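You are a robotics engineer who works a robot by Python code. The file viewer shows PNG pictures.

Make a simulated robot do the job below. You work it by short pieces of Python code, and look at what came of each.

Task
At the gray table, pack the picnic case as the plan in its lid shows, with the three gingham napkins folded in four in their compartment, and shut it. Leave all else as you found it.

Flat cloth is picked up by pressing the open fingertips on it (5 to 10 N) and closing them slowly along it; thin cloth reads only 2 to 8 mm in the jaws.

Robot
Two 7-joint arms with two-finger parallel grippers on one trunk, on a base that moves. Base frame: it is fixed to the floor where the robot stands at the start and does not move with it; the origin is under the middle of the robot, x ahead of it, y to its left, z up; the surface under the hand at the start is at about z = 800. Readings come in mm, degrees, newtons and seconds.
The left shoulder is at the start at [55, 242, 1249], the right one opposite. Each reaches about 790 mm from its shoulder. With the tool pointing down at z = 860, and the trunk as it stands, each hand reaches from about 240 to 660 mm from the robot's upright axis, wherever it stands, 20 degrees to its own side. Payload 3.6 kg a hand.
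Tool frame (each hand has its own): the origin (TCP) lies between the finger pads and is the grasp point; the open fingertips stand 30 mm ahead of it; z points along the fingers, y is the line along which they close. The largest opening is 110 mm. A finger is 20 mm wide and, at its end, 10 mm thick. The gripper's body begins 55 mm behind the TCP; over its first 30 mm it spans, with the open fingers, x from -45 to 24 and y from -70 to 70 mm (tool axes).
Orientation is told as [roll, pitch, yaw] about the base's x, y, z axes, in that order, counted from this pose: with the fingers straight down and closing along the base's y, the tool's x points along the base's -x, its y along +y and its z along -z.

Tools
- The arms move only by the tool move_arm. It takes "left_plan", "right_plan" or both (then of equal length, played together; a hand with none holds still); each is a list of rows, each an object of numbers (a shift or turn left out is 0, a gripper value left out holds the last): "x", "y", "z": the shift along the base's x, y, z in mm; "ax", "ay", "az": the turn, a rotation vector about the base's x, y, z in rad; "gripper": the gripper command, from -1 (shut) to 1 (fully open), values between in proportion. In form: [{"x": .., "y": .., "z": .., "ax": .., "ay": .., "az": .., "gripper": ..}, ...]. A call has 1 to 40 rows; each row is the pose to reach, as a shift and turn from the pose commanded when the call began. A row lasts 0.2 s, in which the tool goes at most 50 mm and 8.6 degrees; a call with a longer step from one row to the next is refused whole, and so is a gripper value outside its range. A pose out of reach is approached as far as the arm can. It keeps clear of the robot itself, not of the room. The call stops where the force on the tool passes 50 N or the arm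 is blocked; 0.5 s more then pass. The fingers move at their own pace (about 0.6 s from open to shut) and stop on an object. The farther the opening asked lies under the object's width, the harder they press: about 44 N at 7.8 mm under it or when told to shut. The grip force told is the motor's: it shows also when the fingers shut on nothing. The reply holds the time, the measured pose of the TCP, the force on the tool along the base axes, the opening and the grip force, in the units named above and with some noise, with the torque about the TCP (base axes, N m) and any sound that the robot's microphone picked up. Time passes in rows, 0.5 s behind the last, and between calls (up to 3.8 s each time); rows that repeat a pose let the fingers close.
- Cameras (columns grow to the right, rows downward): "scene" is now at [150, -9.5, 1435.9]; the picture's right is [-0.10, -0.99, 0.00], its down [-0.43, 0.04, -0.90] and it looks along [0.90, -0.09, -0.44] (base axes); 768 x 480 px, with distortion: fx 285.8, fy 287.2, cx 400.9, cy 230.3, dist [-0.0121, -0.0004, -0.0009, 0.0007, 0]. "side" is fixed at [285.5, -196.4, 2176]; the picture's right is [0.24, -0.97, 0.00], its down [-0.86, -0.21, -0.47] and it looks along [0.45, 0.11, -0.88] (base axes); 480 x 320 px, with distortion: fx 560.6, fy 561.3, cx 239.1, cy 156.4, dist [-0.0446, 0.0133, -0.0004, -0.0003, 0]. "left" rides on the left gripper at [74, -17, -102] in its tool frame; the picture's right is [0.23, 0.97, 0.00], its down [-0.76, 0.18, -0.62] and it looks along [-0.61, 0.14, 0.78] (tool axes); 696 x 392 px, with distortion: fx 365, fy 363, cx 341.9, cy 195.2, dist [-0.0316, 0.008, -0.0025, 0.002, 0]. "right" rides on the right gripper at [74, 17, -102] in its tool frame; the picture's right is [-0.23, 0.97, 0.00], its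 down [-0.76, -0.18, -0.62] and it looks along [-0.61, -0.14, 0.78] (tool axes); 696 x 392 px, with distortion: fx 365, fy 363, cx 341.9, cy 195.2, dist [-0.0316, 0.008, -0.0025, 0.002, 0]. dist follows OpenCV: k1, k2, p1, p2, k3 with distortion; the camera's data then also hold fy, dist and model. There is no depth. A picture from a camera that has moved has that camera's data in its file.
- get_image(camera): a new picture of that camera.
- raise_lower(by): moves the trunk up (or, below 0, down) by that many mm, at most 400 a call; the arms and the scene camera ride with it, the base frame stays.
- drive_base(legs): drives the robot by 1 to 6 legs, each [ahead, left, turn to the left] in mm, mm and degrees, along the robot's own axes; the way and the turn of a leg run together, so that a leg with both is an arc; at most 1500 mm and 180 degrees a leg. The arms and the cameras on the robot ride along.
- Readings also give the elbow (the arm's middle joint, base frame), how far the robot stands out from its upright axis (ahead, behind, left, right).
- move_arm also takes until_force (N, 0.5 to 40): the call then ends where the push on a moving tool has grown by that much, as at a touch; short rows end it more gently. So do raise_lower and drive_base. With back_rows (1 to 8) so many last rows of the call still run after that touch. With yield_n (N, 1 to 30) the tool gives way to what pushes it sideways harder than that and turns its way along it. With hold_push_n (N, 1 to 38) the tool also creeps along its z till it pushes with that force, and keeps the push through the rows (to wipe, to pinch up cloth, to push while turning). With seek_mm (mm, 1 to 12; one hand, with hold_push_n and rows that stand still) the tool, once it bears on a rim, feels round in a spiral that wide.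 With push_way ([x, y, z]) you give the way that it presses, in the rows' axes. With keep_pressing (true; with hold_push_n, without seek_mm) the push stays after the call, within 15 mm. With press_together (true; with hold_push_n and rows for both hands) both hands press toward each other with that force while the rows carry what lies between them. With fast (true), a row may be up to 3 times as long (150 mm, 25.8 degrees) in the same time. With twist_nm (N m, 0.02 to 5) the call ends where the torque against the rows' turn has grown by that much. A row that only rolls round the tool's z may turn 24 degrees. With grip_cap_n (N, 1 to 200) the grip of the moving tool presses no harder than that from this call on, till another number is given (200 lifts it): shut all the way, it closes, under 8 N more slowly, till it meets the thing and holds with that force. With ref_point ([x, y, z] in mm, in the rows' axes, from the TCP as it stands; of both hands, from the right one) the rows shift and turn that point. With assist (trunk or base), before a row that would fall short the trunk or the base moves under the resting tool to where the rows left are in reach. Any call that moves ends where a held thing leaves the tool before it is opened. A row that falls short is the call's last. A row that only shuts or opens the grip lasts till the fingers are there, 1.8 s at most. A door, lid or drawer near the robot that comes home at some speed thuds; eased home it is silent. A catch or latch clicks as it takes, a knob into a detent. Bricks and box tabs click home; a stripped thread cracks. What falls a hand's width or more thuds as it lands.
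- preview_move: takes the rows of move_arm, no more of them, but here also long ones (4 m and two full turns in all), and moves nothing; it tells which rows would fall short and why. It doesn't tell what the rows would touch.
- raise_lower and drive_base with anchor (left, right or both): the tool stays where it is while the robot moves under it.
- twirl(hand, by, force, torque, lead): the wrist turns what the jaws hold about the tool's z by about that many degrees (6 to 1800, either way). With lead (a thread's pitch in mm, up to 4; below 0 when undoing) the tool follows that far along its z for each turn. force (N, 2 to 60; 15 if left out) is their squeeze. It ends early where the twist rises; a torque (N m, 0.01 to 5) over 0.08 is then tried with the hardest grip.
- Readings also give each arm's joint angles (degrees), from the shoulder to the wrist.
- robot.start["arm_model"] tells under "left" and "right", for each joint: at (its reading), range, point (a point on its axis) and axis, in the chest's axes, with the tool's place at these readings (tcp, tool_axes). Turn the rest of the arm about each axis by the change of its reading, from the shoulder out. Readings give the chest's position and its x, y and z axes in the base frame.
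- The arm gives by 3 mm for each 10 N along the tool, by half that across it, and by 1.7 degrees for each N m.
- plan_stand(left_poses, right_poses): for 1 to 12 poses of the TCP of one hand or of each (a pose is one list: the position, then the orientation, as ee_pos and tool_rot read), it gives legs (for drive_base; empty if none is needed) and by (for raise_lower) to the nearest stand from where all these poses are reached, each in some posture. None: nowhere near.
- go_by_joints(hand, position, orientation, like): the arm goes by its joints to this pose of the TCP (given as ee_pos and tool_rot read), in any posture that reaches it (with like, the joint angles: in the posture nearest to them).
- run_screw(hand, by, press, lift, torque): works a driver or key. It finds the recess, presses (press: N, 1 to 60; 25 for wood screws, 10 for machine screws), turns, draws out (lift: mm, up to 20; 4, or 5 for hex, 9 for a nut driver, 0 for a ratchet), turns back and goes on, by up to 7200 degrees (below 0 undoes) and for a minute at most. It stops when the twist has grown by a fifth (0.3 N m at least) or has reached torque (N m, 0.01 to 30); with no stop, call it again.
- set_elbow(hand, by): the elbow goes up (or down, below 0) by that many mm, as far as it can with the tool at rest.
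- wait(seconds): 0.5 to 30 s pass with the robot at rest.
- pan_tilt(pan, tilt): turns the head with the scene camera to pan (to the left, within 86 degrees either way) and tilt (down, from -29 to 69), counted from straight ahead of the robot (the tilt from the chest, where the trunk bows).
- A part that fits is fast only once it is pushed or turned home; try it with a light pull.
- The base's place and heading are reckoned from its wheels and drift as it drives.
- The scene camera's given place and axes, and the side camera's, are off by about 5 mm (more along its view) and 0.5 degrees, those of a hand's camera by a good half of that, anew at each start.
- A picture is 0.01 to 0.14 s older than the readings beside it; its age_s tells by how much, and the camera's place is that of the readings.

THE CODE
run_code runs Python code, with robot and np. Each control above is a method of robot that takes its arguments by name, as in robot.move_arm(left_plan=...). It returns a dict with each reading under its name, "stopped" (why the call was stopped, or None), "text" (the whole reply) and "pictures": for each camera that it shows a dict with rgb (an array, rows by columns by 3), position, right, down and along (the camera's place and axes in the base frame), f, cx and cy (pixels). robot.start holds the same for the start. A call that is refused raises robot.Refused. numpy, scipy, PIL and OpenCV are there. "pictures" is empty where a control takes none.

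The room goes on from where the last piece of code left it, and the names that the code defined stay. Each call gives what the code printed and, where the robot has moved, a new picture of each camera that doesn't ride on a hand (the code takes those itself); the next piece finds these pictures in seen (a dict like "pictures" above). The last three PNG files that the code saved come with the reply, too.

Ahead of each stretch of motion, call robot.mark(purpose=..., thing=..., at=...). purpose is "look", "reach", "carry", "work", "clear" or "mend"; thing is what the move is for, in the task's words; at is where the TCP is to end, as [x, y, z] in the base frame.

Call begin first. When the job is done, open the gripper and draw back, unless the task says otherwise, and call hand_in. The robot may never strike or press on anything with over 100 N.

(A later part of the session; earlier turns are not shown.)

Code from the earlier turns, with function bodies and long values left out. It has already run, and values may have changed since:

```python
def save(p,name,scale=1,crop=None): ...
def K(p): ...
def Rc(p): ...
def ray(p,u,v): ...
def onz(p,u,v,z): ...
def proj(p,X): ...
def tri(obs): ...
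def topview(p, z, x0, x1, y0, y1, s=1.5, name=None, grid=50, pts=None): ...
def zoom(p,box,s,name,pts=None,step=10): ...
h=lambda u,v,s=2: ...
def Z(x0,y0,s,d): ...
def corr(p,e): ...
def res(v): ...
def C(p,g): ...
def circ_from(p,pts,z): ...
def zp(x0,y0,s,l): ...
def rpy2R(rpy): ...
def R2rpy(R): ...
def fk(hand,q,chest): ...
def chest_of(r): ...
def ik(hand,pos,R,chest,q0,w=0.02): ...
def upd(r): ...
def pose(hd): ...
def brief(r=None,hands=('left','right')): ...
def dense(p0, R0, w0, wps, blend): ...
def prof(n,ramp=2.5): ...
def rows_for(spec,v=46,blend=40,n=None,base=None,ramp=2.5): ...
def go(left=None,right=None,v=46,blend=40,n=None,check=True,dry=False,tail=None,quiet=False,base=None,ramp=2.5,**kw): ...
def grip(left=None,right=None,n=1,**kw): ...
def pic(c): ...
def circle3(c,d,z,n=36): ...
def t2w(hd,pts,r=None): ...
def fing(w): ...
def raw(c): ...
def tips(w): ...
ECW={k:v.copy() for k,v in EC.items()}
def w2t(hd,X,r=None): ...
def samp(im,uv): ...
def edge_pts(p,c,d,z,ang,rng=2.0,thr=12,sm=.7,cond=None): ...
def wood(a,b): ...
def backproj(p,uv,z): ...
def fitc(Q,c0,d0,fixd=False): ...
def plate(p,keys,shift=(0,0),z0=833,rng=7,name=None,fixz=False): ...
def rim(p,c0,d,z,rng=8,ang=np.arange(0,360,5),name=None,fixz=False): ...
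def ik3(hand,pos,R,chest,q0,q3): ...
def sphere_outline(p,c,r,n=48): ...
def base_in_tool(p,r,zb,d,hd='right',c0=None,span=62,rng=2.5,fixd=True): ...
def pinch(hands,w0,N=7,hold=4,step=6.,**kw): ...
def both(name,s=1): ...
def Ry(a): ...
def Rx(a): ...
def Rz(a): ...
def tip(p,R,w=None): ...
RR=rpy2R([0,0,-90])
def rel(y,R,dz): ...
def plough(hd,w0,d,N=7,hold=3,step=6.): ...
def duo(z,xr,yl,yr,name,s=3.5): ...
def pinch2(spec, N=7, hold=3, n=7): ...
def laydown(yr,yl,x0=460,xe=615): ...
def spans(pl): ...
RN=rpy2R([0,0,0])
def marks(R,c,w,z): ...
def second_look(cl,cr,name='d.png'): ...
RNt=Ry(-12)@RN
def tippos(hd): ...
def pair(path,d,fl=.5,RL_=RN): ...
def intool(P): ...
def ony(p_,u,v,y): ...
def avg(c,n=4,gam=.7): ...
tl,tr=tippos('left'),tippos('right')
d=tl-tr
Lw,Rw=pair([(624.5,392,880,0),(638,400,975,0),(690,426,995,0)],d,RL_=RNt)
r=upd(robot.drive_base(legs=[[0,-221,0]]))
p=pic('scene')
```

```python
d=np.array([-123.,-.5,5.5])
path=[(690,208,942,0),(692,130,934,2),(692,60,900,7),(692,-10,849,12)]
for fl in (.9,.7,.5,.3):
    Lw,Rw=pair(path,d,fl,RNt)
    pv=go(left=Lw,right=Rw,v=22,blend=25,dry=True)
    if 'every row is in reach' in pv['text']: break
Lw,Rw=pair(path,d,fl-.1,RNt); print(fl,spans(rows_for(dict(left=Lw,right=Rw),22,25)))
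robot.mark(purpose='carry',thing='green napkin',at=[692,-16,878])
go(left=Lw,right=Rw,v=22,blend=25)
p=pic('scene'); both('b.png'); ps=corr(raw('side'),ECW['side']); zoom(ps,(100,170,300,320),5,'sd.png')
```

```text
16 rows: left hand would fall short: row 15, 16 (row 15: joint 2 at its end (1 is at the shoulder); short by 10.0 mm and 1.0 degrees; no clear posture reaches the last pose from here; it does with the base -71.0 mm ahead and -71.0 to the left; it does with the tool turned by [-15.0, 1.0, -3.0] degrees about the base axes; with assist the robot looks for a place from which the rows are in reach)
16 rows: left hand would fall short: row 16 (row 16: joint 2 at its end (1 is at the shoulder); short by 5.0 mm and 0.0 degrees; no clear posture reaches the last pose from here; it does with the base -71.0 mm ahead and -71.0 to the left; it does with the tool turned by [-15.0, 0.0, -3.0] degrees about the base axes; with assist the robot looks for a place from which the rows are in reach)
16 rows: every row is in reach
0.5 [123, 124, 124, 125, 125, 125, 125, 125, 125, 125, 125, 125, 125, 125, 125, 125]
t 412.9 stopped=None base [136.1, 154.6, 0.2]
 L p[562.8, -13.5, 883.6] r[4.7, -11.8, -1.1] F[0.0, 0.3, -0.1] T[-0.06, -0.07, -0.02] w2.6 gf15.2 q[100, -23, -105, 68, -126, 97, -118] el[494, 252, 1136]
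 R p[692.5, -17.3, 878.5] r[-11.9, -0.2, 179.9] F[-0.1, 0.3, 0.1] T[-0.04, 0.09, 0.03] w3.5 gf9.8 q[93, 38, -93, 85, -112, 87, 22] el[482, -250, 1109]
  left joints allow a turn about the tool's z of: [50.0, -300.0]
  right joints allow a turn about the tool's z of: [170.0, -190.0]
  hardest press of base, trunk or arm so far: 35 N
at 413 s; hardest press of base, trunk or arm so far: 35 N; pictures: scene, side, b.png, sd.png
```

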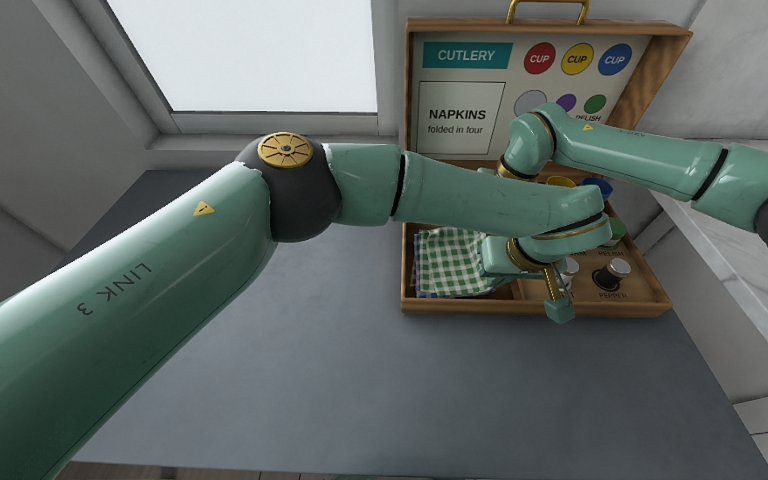

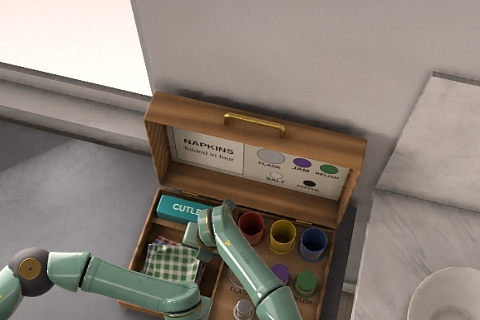

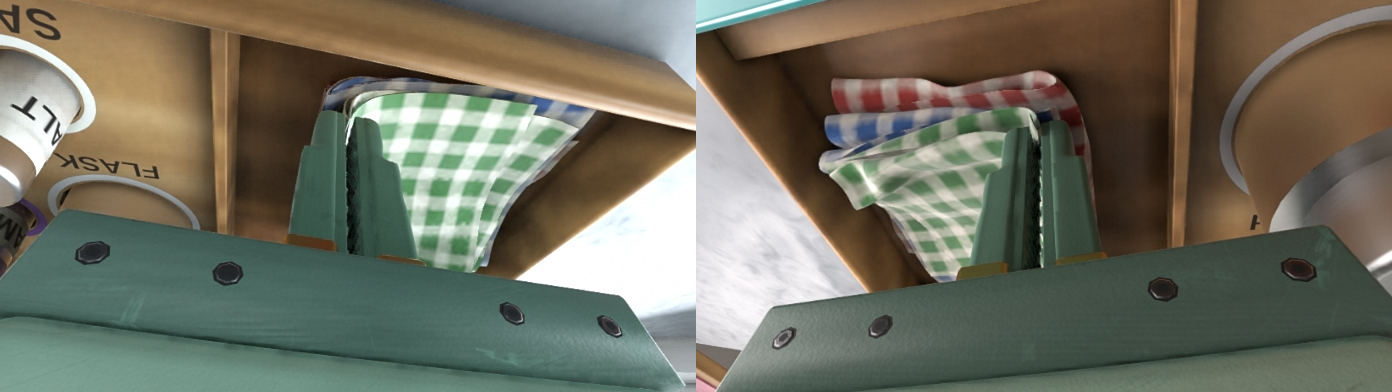

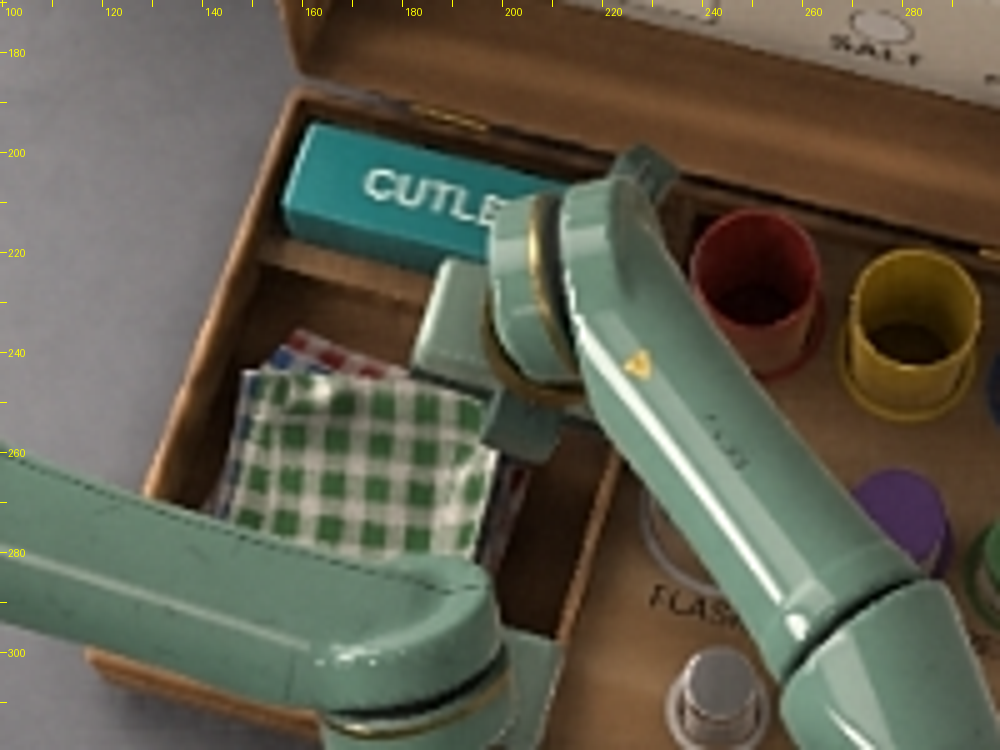

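```python
brief()
pL,RLc=pose('left');pR,RRc=pose('right')
RH_=Ry(-52)@RR
Lw=[(pL+[-4,-1,50],RLc,24),([535,110,975],Ry(-8)@Rz(12)@RN,30),([480,380,975],rpy2R([0,0,40]),40)]
Rw=[(pR+[0,-4,50],RRc,24),([695,-45,1000],Ry(-12)@rpy2R([0,0,-155]),28),([735,-90,1130],RH_,32)]
pv=go(left=Lw,right=Rw,v=44,blend=30,dry=True)
if 'every row is in reach' in pv['text']:
    robot.mark(purpose='clear',thing='green napkin',at=[735,-90,1130])
    go(left=[(pL,RLc,22)],right=[(pR,RRc,22)],n=2,quiet=True)
    go(left=Lw,right=Rw,v=44,blend=30)
    p=avg('scene',3,.85); topview(p,842,500,780,-100,180,3.4,'t.png',20); zoom(avg('side',4,.85),(100,190,240,320),7,'sd.png'); save(pic('right'),'r.png',1.5)
```

```text
t 412.9 stopped=None base [136.1, 154.6, 0.2]
 L p[562.8, -13.5, 883.6] r[4.7, -11.8, -1.1] F[0.0, 0.3, -0.1] T[-0.06, -0.07, -0.02] w2.6 gf15.2 q[100, -23, -105, 68, -126, 97, -118] el[494, 252, 1136]
 R p[692.5, -17.3, 878.5] r[-11.9, -0.2, 179.9] F[-0.1, 0.3, 0.1] T[-0.04, 0.09, 0.03] w3.5 gf9.8 q[93, 38, -93, 85, -112, 87, 22] el[482, -250, 1109]
  left joints allow a turn about the tool's z of: [50.0, -300.0]
  right joints allow a turn about the tool's z of: [170.0, -190.0]
  hardest press of base, trunk or arm so far: 35 N
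17 rows: every row is in reach
t 418.4 stopped=None base [136.1, 154.6, 0.2]
 L p[480.1, 381.1, 975.2] r[-0.5, -0.1, 40.2] F[-0.4, 0.0, 0.3] T[-0.02, -0.04, -0.02] w39.0 gf0.0 q[107, 61, -92, 140, -121, 109, -96] el[393, 659, 1165]
 R p[735.4, -89.5, 1129.2] r[51.6, 0.0, -90.0] F[0.6, -0.2, -0.1] T[0.0, 0.04, 0.03] w30.6 gf0.0 q[129, 53, -107, 113, -140, 76, -43] el[406, -316, 1240]
  left joints allow a turn about the tool's z of: [80.0, -300.0]
  right joints allow a turn about the tool's z of: [240.0, -150.0]
  hardest press of base, trunk or arm so far: 35 N
at 418 s; hardest press of base, trunk or arm so far: 35 N; pictures: scene, side, t.png, sd.png, r.png
```

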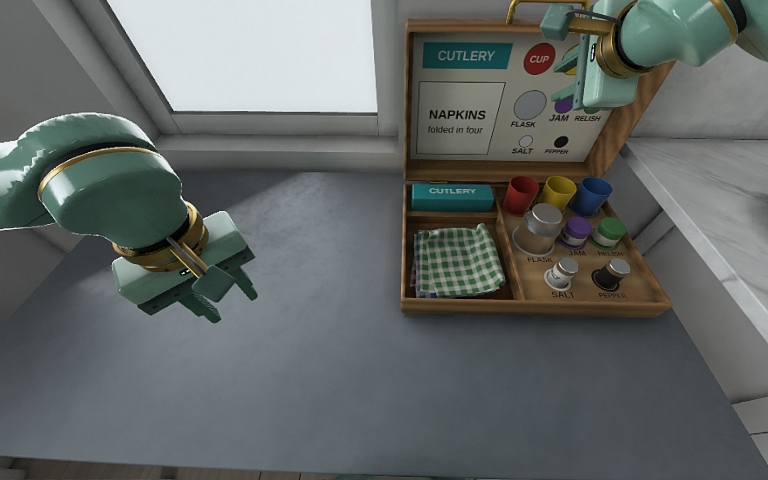

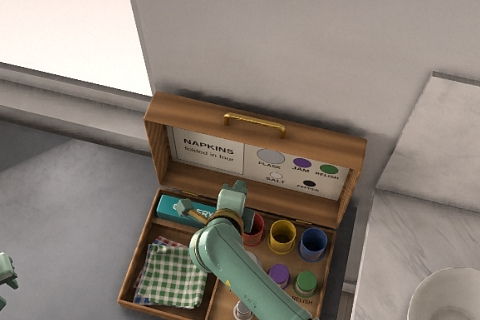

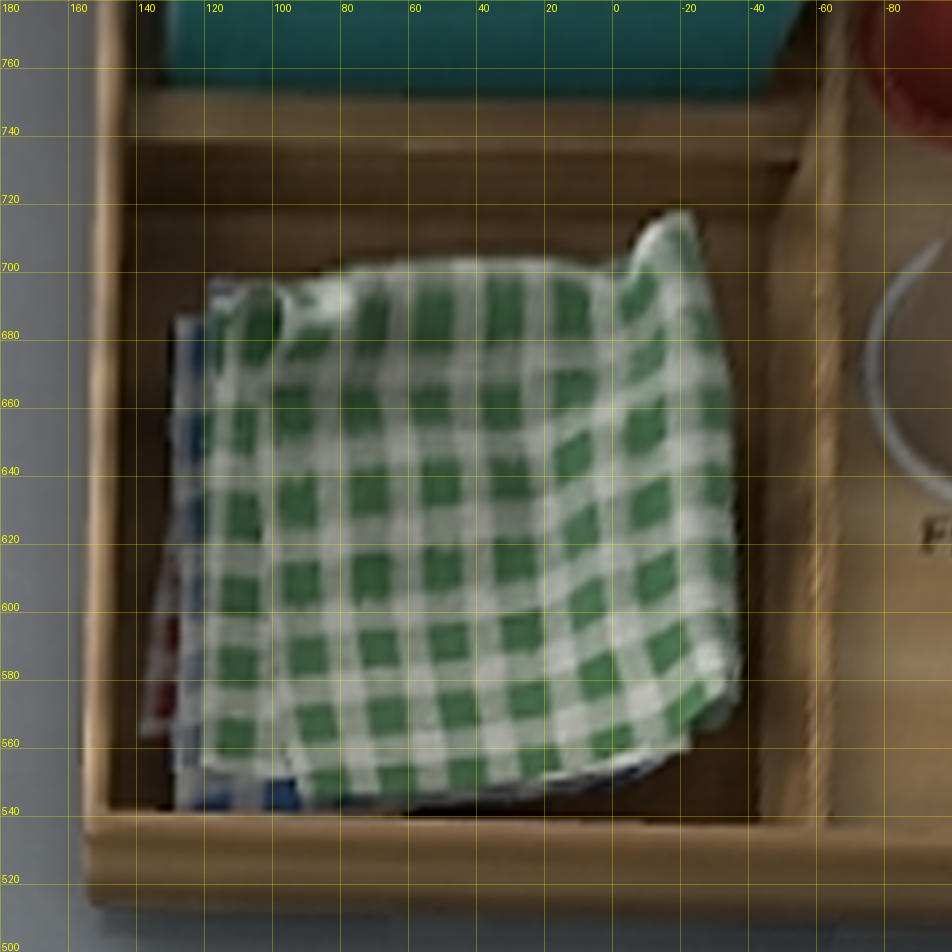

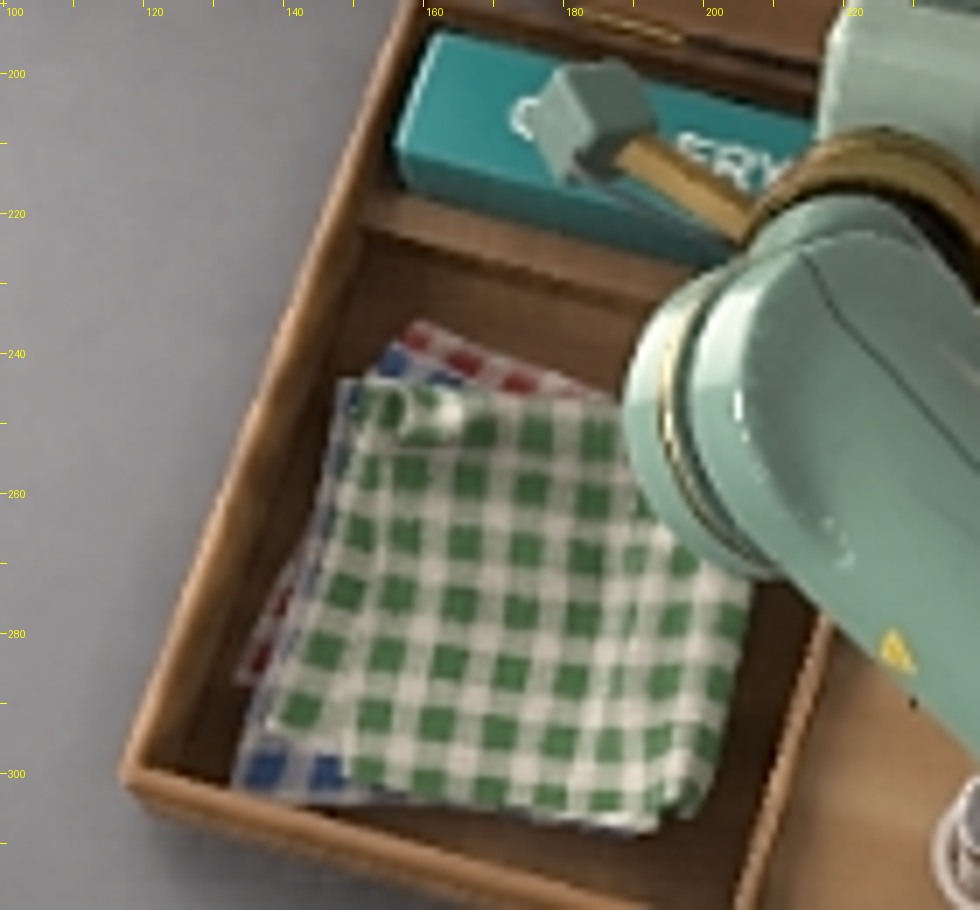

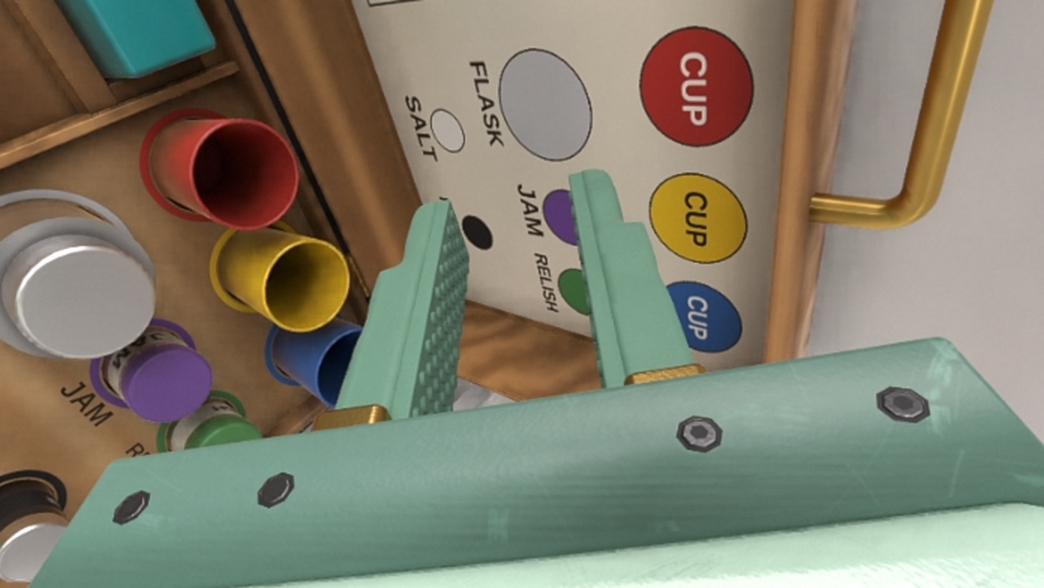

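```python
H0=dict(right=pic('right'),scene=pic('scene'),side=corr(raw('side'),ECW['side']))
robot.mark(purpose='reach',thing='lid',at=[735,-90,1230])
r=upd(robot.raise_lower(by=100)); brief(r)
print({k:v for k,v in r.items() if 'chest' in k})
H1=dict(right=pic('right'),scene=pic('scene'))
save(H1['right'],'r.png',2); zoom(H0['right'],(500,0,696,180),5,'z1.png'); zoom(H1['scene'],(400,0,700,160),4,'z2.png')
```

```text
t 420.2 stopped=None base [136.2, 154.6, 0.2]
 L p[480.7, 380.8, 1074.7] r[-0.4, -0.1, 40.2] F[-0.2, 0.2, 0.2] T[-0.05, 0.0, -0.01] w39.0 gf0.0 q[100, 59, -90, 133, -122, 110, -101] el[374, 652, 1258]
 R p[735.8, -89.0, 1228.5] r[51.9, -0.1, -90.0] F[0.7, -0.4, 0.7] T[0.02, 0.14, 0.04] w30.6 gf0.0 q[110, 51, -90, 106, -146, 82, -53] el[401, -308, 1299]
  hardest press of base, trunk or arm so far: 35 N
{'chest position': [169.4, 158.2, 1247.7], 'chest axes': [[0.9951, 0.0015, -0.0993], [-0.0015, 1.0, 0.0], [0.0993, 0.0002, 0.9951]]}
at 420 s; hardest press of base, trunk or arm so far: 35 N; pictures: scene, side, r.png, z1.png, z2.png
```

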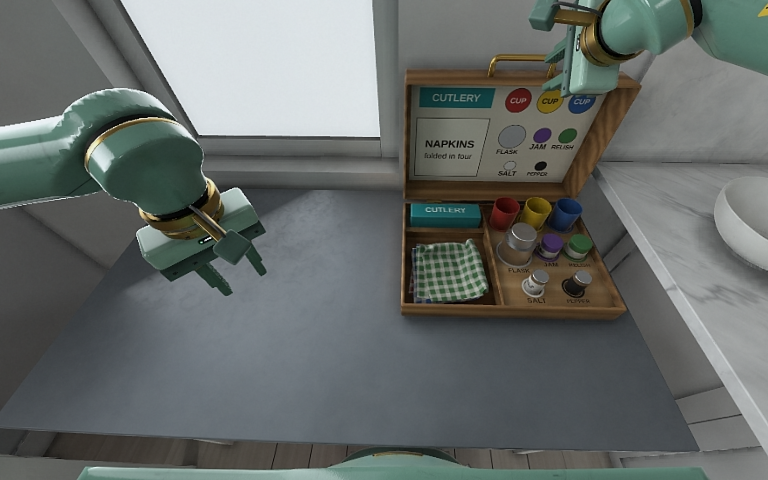

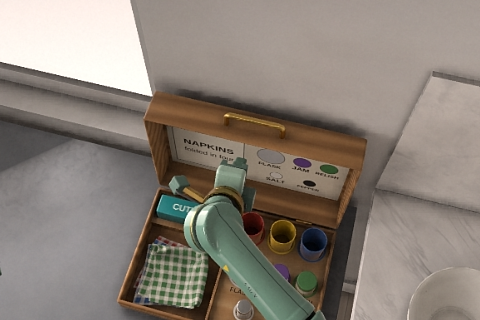

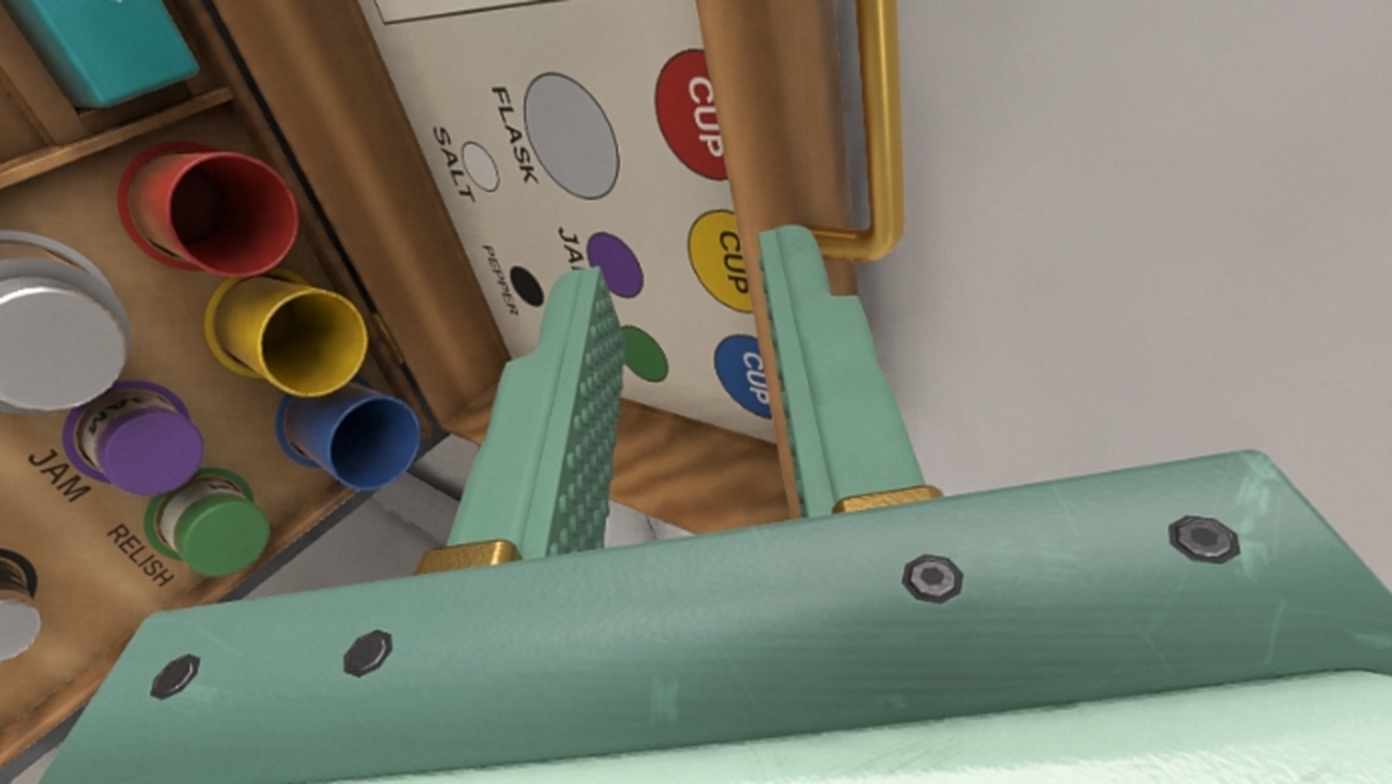

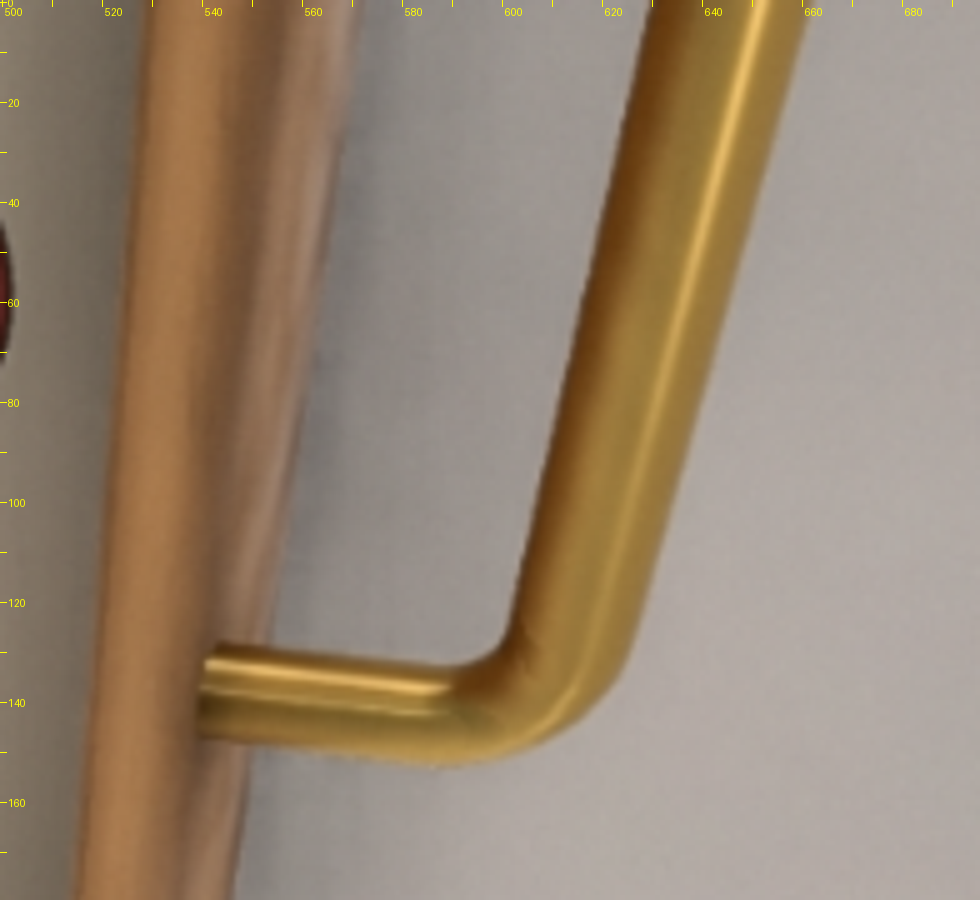

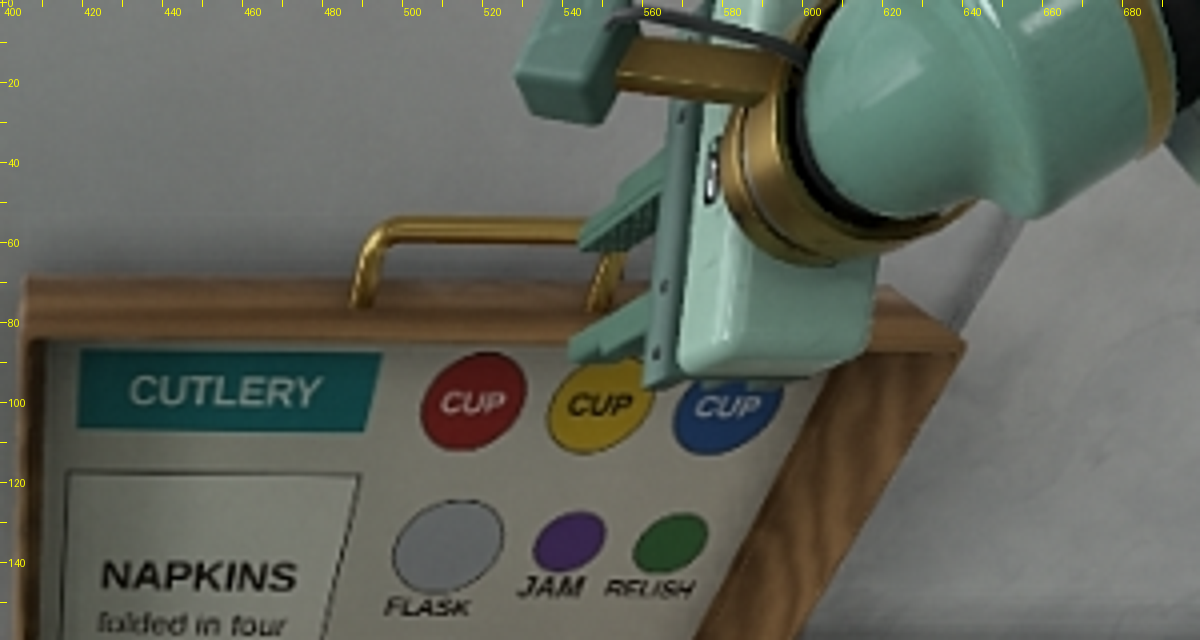

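```python
A,e=tri([(H0['right'],609,143),(H1['right'],444,123)]); print('right corner',np.round(A,1),e)
print('with scene',tri([(H0['right'],609,143),(H1['right'],444,123),(H1['scene'],554.5,57.5)]))
for y in (-60,-90,-120):
    pass
def ray(p_,u,v):
    c=np.array(p_['position'],float); q=onz(p_,u,v,c[2]-100.); dd=q-c; dd/=np.linalg.norm(dd)
    uv=proj(p_,(c+200*dd)[None])[0]
    return c,dd
# bar as intersection of the two viewing planes
def plane(p_,a,b):
    c,d1=ray(p_,*a); _,d2=ray(p_,*b); n=np.cross(d1,d2); n/=np.linalg.norm(n); return n,n@c
n0,k0=plane(H0['right'],(645,0),(615.5,120)); n1,k1=plane(H1['right'],(439,0),(443.5,100))
for y in (-60,-90,-130):
    xz=np.linalg.solve([[n0[0],n0[2]],[n1[0],n1[2]]],[k0-n0[1]*y,k1-n1[1]*y]); print(y,np.round(xz,1))
print('left corner scene',tri([(H1['scene'],493.5,57),(H0['side'],226,115)]))
zoom(H1['right'],(60,0,260,240),4,'z1.png',pts=[[838,y,848] for y in range(-320,0,20)])
zoom(H0['right'],(100,0,300,260),4,'z2.png',pts=[[838,y,848] for y in range(-320,0,20)])
```

```text
right corner [ 884.1 -151.3 1190.6] [1.0, 1.0]
with scene (array([ 882.9, -148.7, 1192.4]), [1.8, 2.5, 3.8])
Traceback (most recent call last):
  File "code168", line 7, in ray
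    c=np.array(p_['position'],float); q=onz(p_,u,v,c[2]-100.); dd=q-c; dd/=np.linalg.norm(dd)
                                        ~~~^^^^^^^^^^^^^^^^^^
  File "code3", line 12, in onz
    o,d=ray(p,u,v); return o+d*(z-o[2])/d[2]
        ~~~^^^^^^^
  File "code168", line 7, in ray
    c=np.array(p_['position'],float); q=onz(p_,u,v,c[2]-100.); dd=q-c; dd/=np.linalg.norm(dd)
                                        ~~~^^^^^^^^^^^^^^^^^^
  File "code3", line 12, in onz
    o,d=ray(p,u,v); return o+d*(z-o[2])/d[2]
        ~~~^^^^^^^
RecursionError: maximum recursion depth exceeded
at 420 s; hardest press of base, trunk or arm so far: 35 N; pictures: none, as the robot has not moved
```

```python
def ray(p_,u,v):
    o=np.array(p_['position'],float); r_,d_,a_=[np.array(p_[k],float) for k in ('right','down','along')]
    x=(u-p_['cx'])/p_['f']; y=(v-p_['cy'])/p_['f']
    for _ in range(30):
        uv=proj(p_,(o+300*(a_+x*r_+y*d_))[None])[0]; x+=(u-uv[0])/p_['f']; y+=(v-uv[1])/p_['f']
    dd=a_+x*r_+y*d_; return o,dd/np.linalg.norm(dd)
print('check',tri([(H0['right'],609,143),(H1['right'],444,123)]))
def plane(p_,a,b):
    c,d1=ray(p_,*a); _,d2=ray(p_,*b); n=np.cross(d1,d2); n/=np.linalg.norm(n); return n,n@c
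n0,k0=plane(H0['right'],(645,0),(615.5,120)); n1,k1=plane(H1['right'],(439,0),(443.5,100))
for y in (-60,-90,-130):
    xz=np.linalg.solve([[n0[0],n0[2]],[n1[0],n1[2]]],[k0-n0[1]*y,k1-n1[1]*y]); print(y,np.round(xz,1))
print('left corner scene',tri([(H1['scene'],493.5,57),(H0['side'],226,115)]))
zoom(H1['right'],(60,0,260,240),4,'z1.png',pts=[[838,y,848] for y in range(-320,0,20)])
zoom(H0['right'],(100,0,300,260),4,'z2.png',pts=[[838,y,848] for y in range(-320,0,20)])
```

```text
check (array([ 884.1, -151.3, 1190.6]), [1.0, 1.0])
-60 [ 889.2 1189.3]
-90 [ 887.4 1189.8]
-130 [ 884.9 1190.6]
left corner scene (array([ 880.3,  -25.9, 1196.1]), [1.0, 1.0])
at 420 s; hardest press of base, trunk or arm so far: 35 N; pictures: z1.png, z2.png
```

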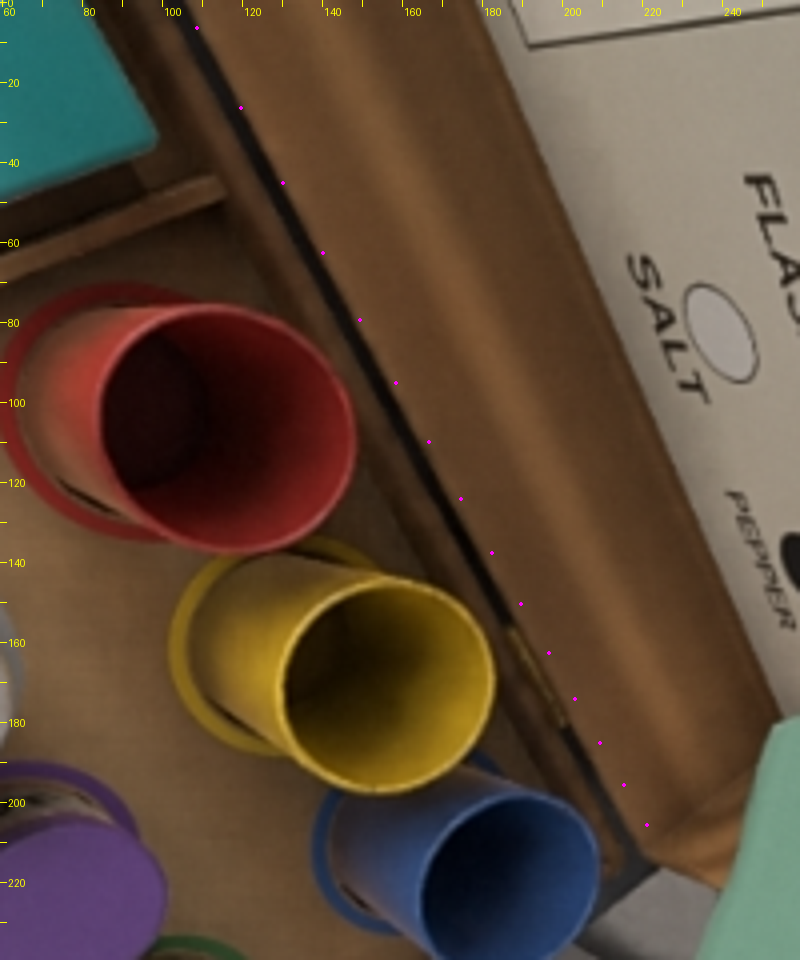

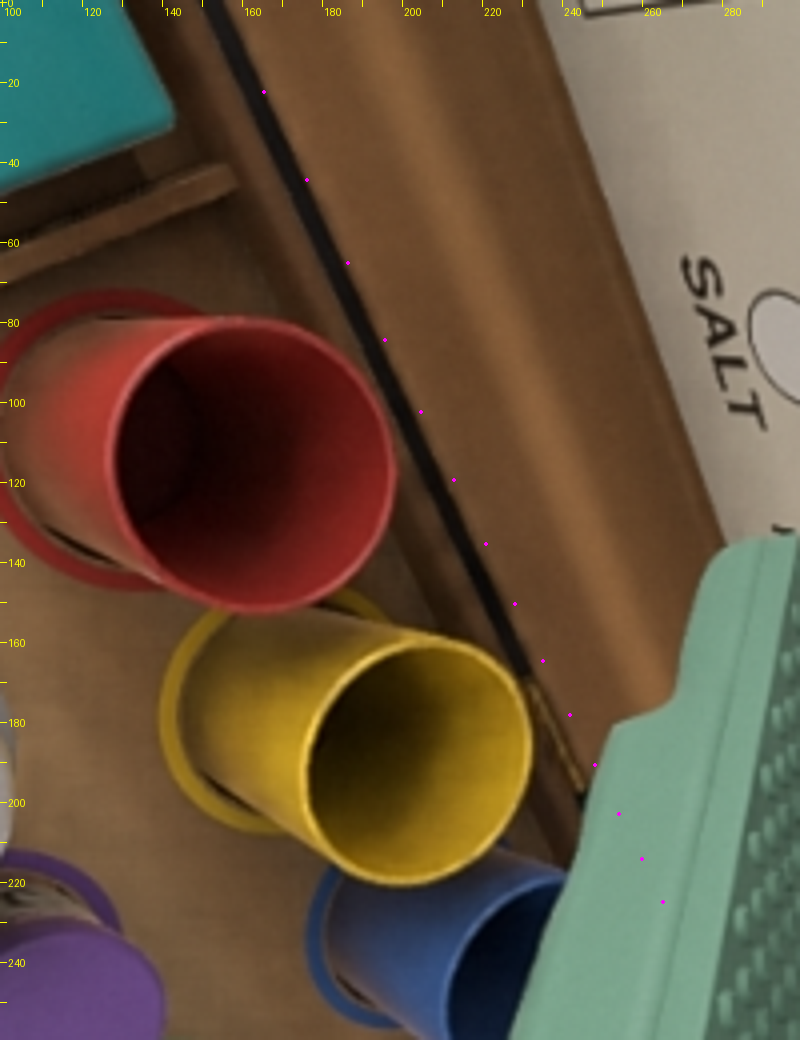

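```python
hinge=np.array([835.,845.]); bar=np.array([885.,1191.])
def lidpose(phi,pitch,bar_=None,back=11):
    b=(bar if bar_ is None else bar_)-hinge; a=np.radians(phi)
    q=hinge+np.array([b[0]*np.cos(a)-b[1]*np.sin(a),b[0]*np.sin(a)+b[1]*np.cos(a)])
    R=Ry(-(90-pitch))@RR
    return np.array([q[0],-90,q[1]])-back*R[:,2],R
P0,Rg=lidpose(0,38)
arc=[(*lidpose(f,38+10*f/92),15) for f in list(range(8,93,8))+[92]]
pv=go(right=[(P0-45*Rg[:,2],Rg,28),(P0,Rg,28)]+arc,v=46,blend=5,dry=True)
if 'every row is in reach' in pv['text']:
    robot.mark(purpose='reach',thing='lid',at=list(np.round(P0)))
    go(right=[(P0-70*Rg[:,2]+[-10,0,-8],Rg,28),(P0-36*Rg[:,2],Rg,28)],v=28,blend=20)
    H2=pic('right'); save(H2,'r.png',2)
```

```text
18 rows: right hand would fall short: row 13, 14, 15, 16, 17, 18 (row 13: joint 4, 5 at its end (1 is at the shoulder); short by 42.0 mm and 1.0 degrees; another posture of the arm reaches the last pose; with assist the robot looks for a place from which the rows are in reach)
at 420 s; hardest press of base, trunk or arm so far: 35 N; pictures: scene, side
```

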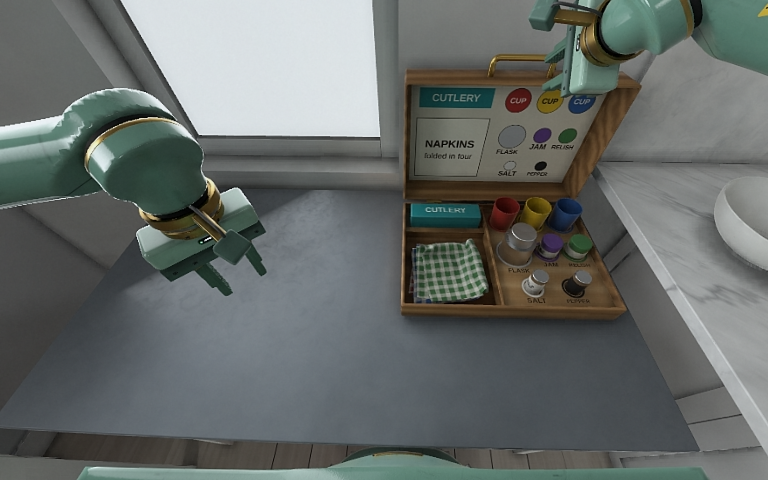

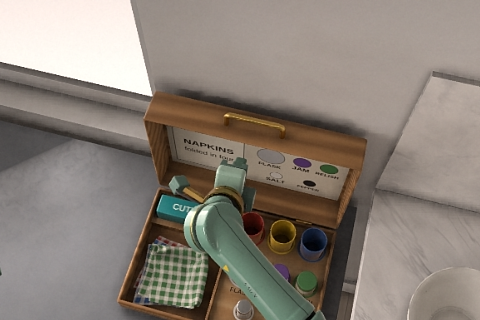

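```python
def arc_of(p0,p1,f1=92,off=(0,0,0),pw=1.):
    return [(lidpose(f,p0+(p1-p0)*min(1,f/92)**pw)[0]+np.array(off),lidpose(f,p0+(p1-p0)*min(1,f/92)**pw)[1],15) for f in list(range(8,f1,8))+[f1]]
for p1,pw,off in ((60,1,(0,0,0)),(60,.6,(0,0,0)),(70,1,(0,0,0)),(70,.6,(0,0,0)),(78,.8,(0,0,0)),(55,.7,(40,0,0)),(62,.7,(40,0,0)),(55,.7,(0,-120,0)),(62,.7,(30,-120,0))):
    o=np.array(off); print(p1,pw,off,end=' ')
    pv=go(right=[(P0+o-45*Rg[:,2],Rg,28),(P0+o,Rg,28)]+arc_of(38,p1,94,off,pw),v=30,blend=5,dry=True)
```

```text
60 1 (0, 0, 0) 26 rows: right hand would fall short: row 19, 20, 21, 22, 23, 24, 25, 26 (row 19: joint 4, 5 at its end (1 is at the shoulder); short by 7.0 mm and 0.0 degrees; another posture of the arm reaches the last pose; with assist the robot looks for a place from which the rows are in reach)
60 0.6 (0, 0, 0) 26 rows: right hand would fall short: row 20, 21, 22, 23, 24, 25, 26 (row 20: joint 4, 5 at its end (1 is at the shoulder); short by 17.0 mm and 0.0 degrees; another posture of the arm reaches the last pose; with assist the robot looks for a place from which the rows are in reach)
70 1 (0, 0, 0) 26 rows: right hand would fall short: row 25, 26 (row 25: joint 3, 5 at its end (1 is at the shoulder); short by 11.0 mm and 0.0 degrees; another posture of the arm reaches the last pose; with assist the robot looks for a place from which the rows are in reach)
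70 0.6 (0, 0, 0) 26 rows: right hand would fall short: row 25, 26 (row 25: joint 3, 5 at its end (1 is at the shoulder); short by 11.0 mm and 0.0 degrees; another posture of the arm reaches the last pose; with assist the robot looks for a place from which the rows are in reach)
78 0.8 (0, 0, 0) 26 rows: every row is in reach
55 0.7 (40, 0, 0) 28 rows: right hand would fall short: row 23, 24, 25, 26, 27, 28 (row 23: joint 3, 5 at its end (1 is at the shoulder); short by 30.0 mm and 0.0 degrees; another posture of the arm reaches the last pose; with assist the robot looks for a place from which the rows are in reach)
62 0.7 (40, 0, 0) 28 rows: right hand would fall short: row 25, 26, 27, 28 (row 25: joint 3, 5 at its end (1 is at the shoulder); short by 25.0 mm and 0.0 degrees; another posture of the arm reaches the last pose; with assist the robot looks for a place from which the rows are in reach)
55 0.7 (0, -120, 0) 28 rows: right hand would fall short: row 24, 25, 26, 27, 28 (row 24: joint 5 at its end (1 is at the shoulder); short by 18.0 mm and 0.0 degrees; another posture of the arm reaches the last pose; with assist the robot looks for a place from which the rows are in reach)
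62 0.7 (30, -120, 0) 29 rows: every row is in reach
at 420 s; hardest press of base, trunk or arm so far: 35 N; pictures: scene, side
```

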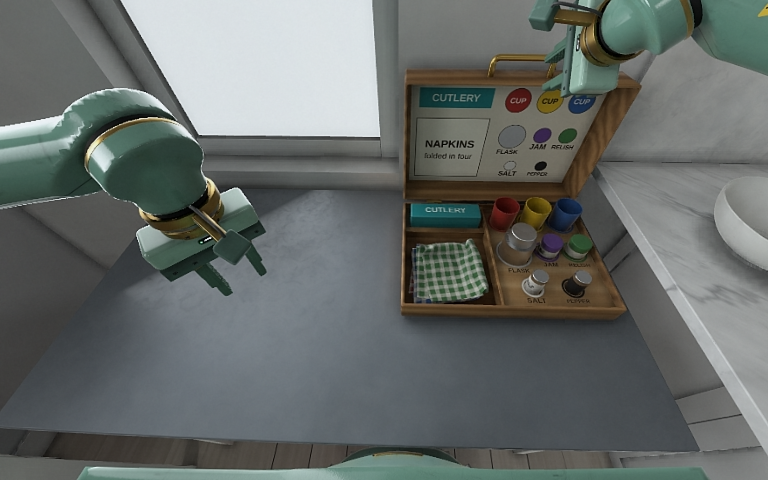

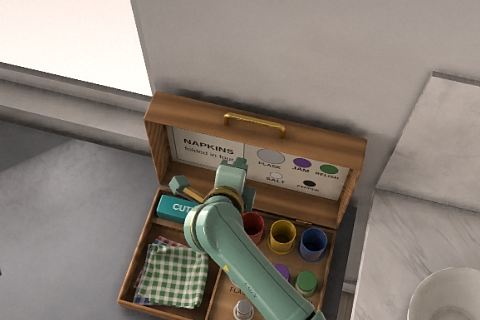

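```python
def lidpose(phi,pitch,lean=0,back=11):
    b=bar-hinge; a=np.radians(phi)
    q=hinge+np.array([b[0]*np.cos(a)-b[1]*np.sin(a),b[0]*np.sin(a)+b[1]*np.cos(a)])
    R=Ry(-(90-pitch))@Rx(lean)@RR
    return np.array([q[0],-90,q[1]])-back*R[:,2],R
def arc_of(p0,p1,l0,l1,fs,pw=.8):
    return [(*lidpose(f,p0+(p1-p0)*min(1,f/92)**pw,l0+(l1-l0)*min(1,f/70)),15) for f in fs]
fs=list(range(8,94,8))+[94]
for p1,l0,l1 in ((50,0,20),(50,0,30),(55,0,20),(55,0,28),(60,0,20),(50,10,35),(45,10,35)):
    P0,Rg=lidpose(0,38,l0); print(p1,l0,l1,end=' ')
    pv=go(right=[(P0-45*Rg[:,2],Rg,28),(P0,Rg,28)]+arc_of(38,p1,l0,l1,fs),v=30,blend=5,dry=True)
```

```text
50 0 20 26 rows: every row is in reach
50 0 30 26 rows: every row is in reach
55 0 20 26 rows: every row is in reach
55 0 28 26 rows: every row is in reach
60 0 20 26 rows: every row is in reach
50 10 35 27 rows: every row is in reach
45 10 35 27 rows: every row is in reach
at 420 s; hardest press of base, trunk or arm so far: 35 N; pictures: scene, side
```

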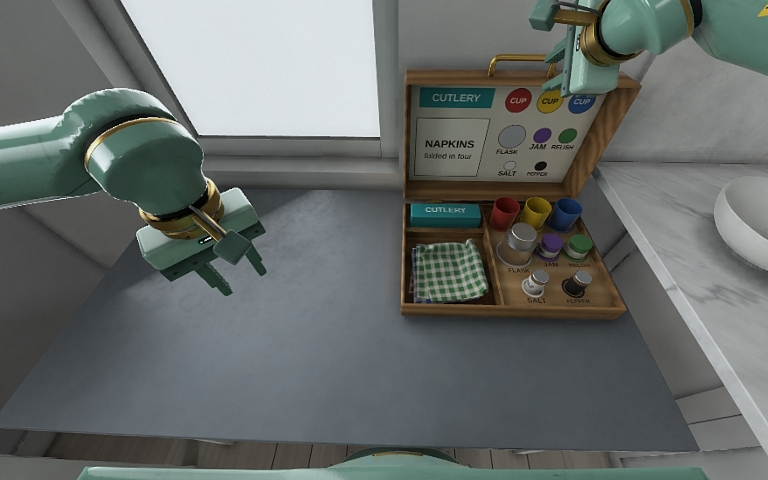

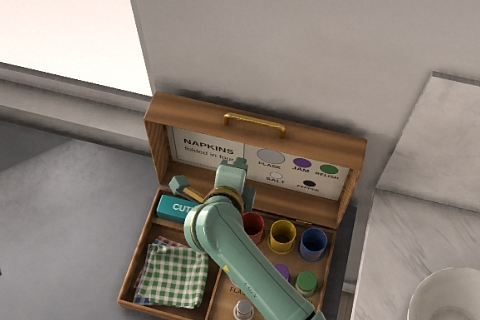

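```python
P0,Rg=lidpose(0,38,0)
robot.mark(purpose='reach',thing='lid',at=list(np.round(P0)))
go(right=[(P0-75*Rg[:,2]+[-12,0,-9],Rg,28),(P0-36*Rg[:,2],Rg,28)],v=28,blend=20)
H2=pic('right'); zoom(H2,(200,0,520,260),4,'r.png',pts=[[bar[0],y,bar[1]] for y in (-50,-70,-90,-110,-130)])
```

```text
t 422.0 stopped=None base [136.1, 154.6, 0.2]
 R p[847.5, -90.7, 1220.6] r[51.7, 0.0, -90.0] F[0.3, -0.1, 0.1] T[0.0, 0.04, 0.02] w27.5 gf0.0 q[104, 36, -87, 73, -139, 70, -65] el[456, -242, 1289]
  right joints allow a turn about the tool's z of: [250.0, -120.0]
  hardest press of base, trunk or arm so far: 35 N
at 422 s; hardest press of base, trunk or arm so far: 35 N; pictures: scene, side, r.png
```

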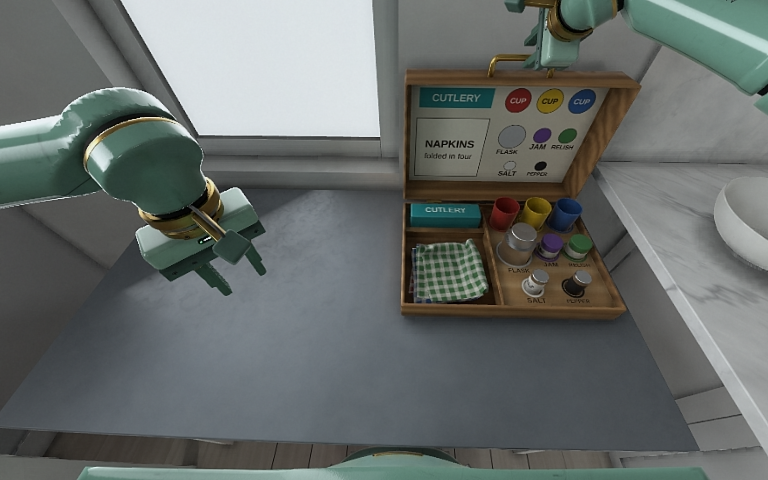

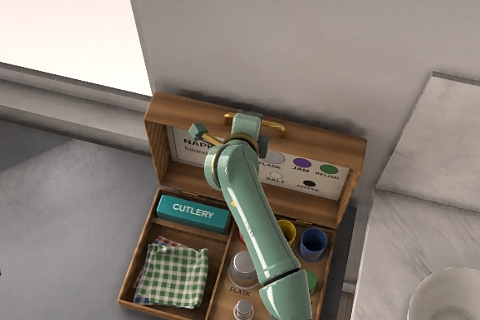

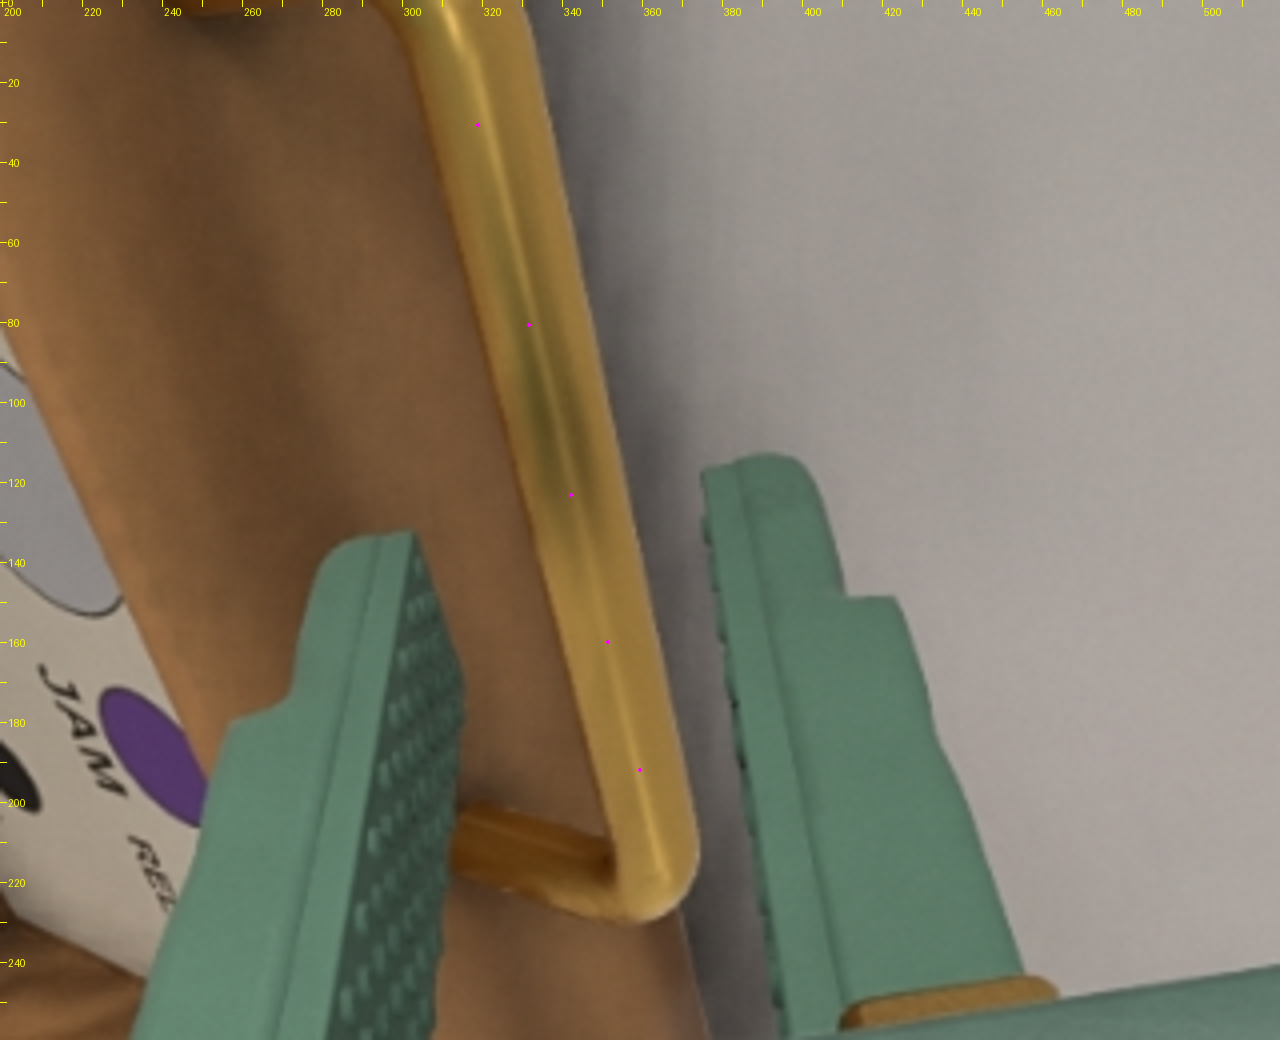

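```python
robot.mark(purpose='reach',thing='lid',at=list(np.round(P0)))
r=go(right=[(P0-12*Rg[:,2],Rg,26),(P0,Rg,22)],v=16,blend=5,tail=[15])
zoom(pic('right'),(200,0,520,260),3,'r0.png')
F=np.array(r['right_force'] if 'right_force' in r else [0,0,0]); print([k for k in r if 'force' in k])
```

```text
t 423.9 stopped=None base [136.2, 154.6, 0.2]
 R p[876.2, -90.1, 1197.9] r[52.1, 0.0, -90.0] F[0.7, 0.1, 0.1] T[-0.02, 0.07, -0.01] w15.4 gf0.0 q[101, 31, -86, 63, -137, 64, -67] el[469, -219, 1275]
  right joints allow a turn about the tool's z of: [250.0, -120.0]
  hardest press of base, trunk or arm so far: 35 N
['left_force', 'left_finger_force', 'right_force', 'right_finger_force']
at 424 s; hardest press of base, trunk or arm so far: 35 N; pictures: scene, side, r0.png
```

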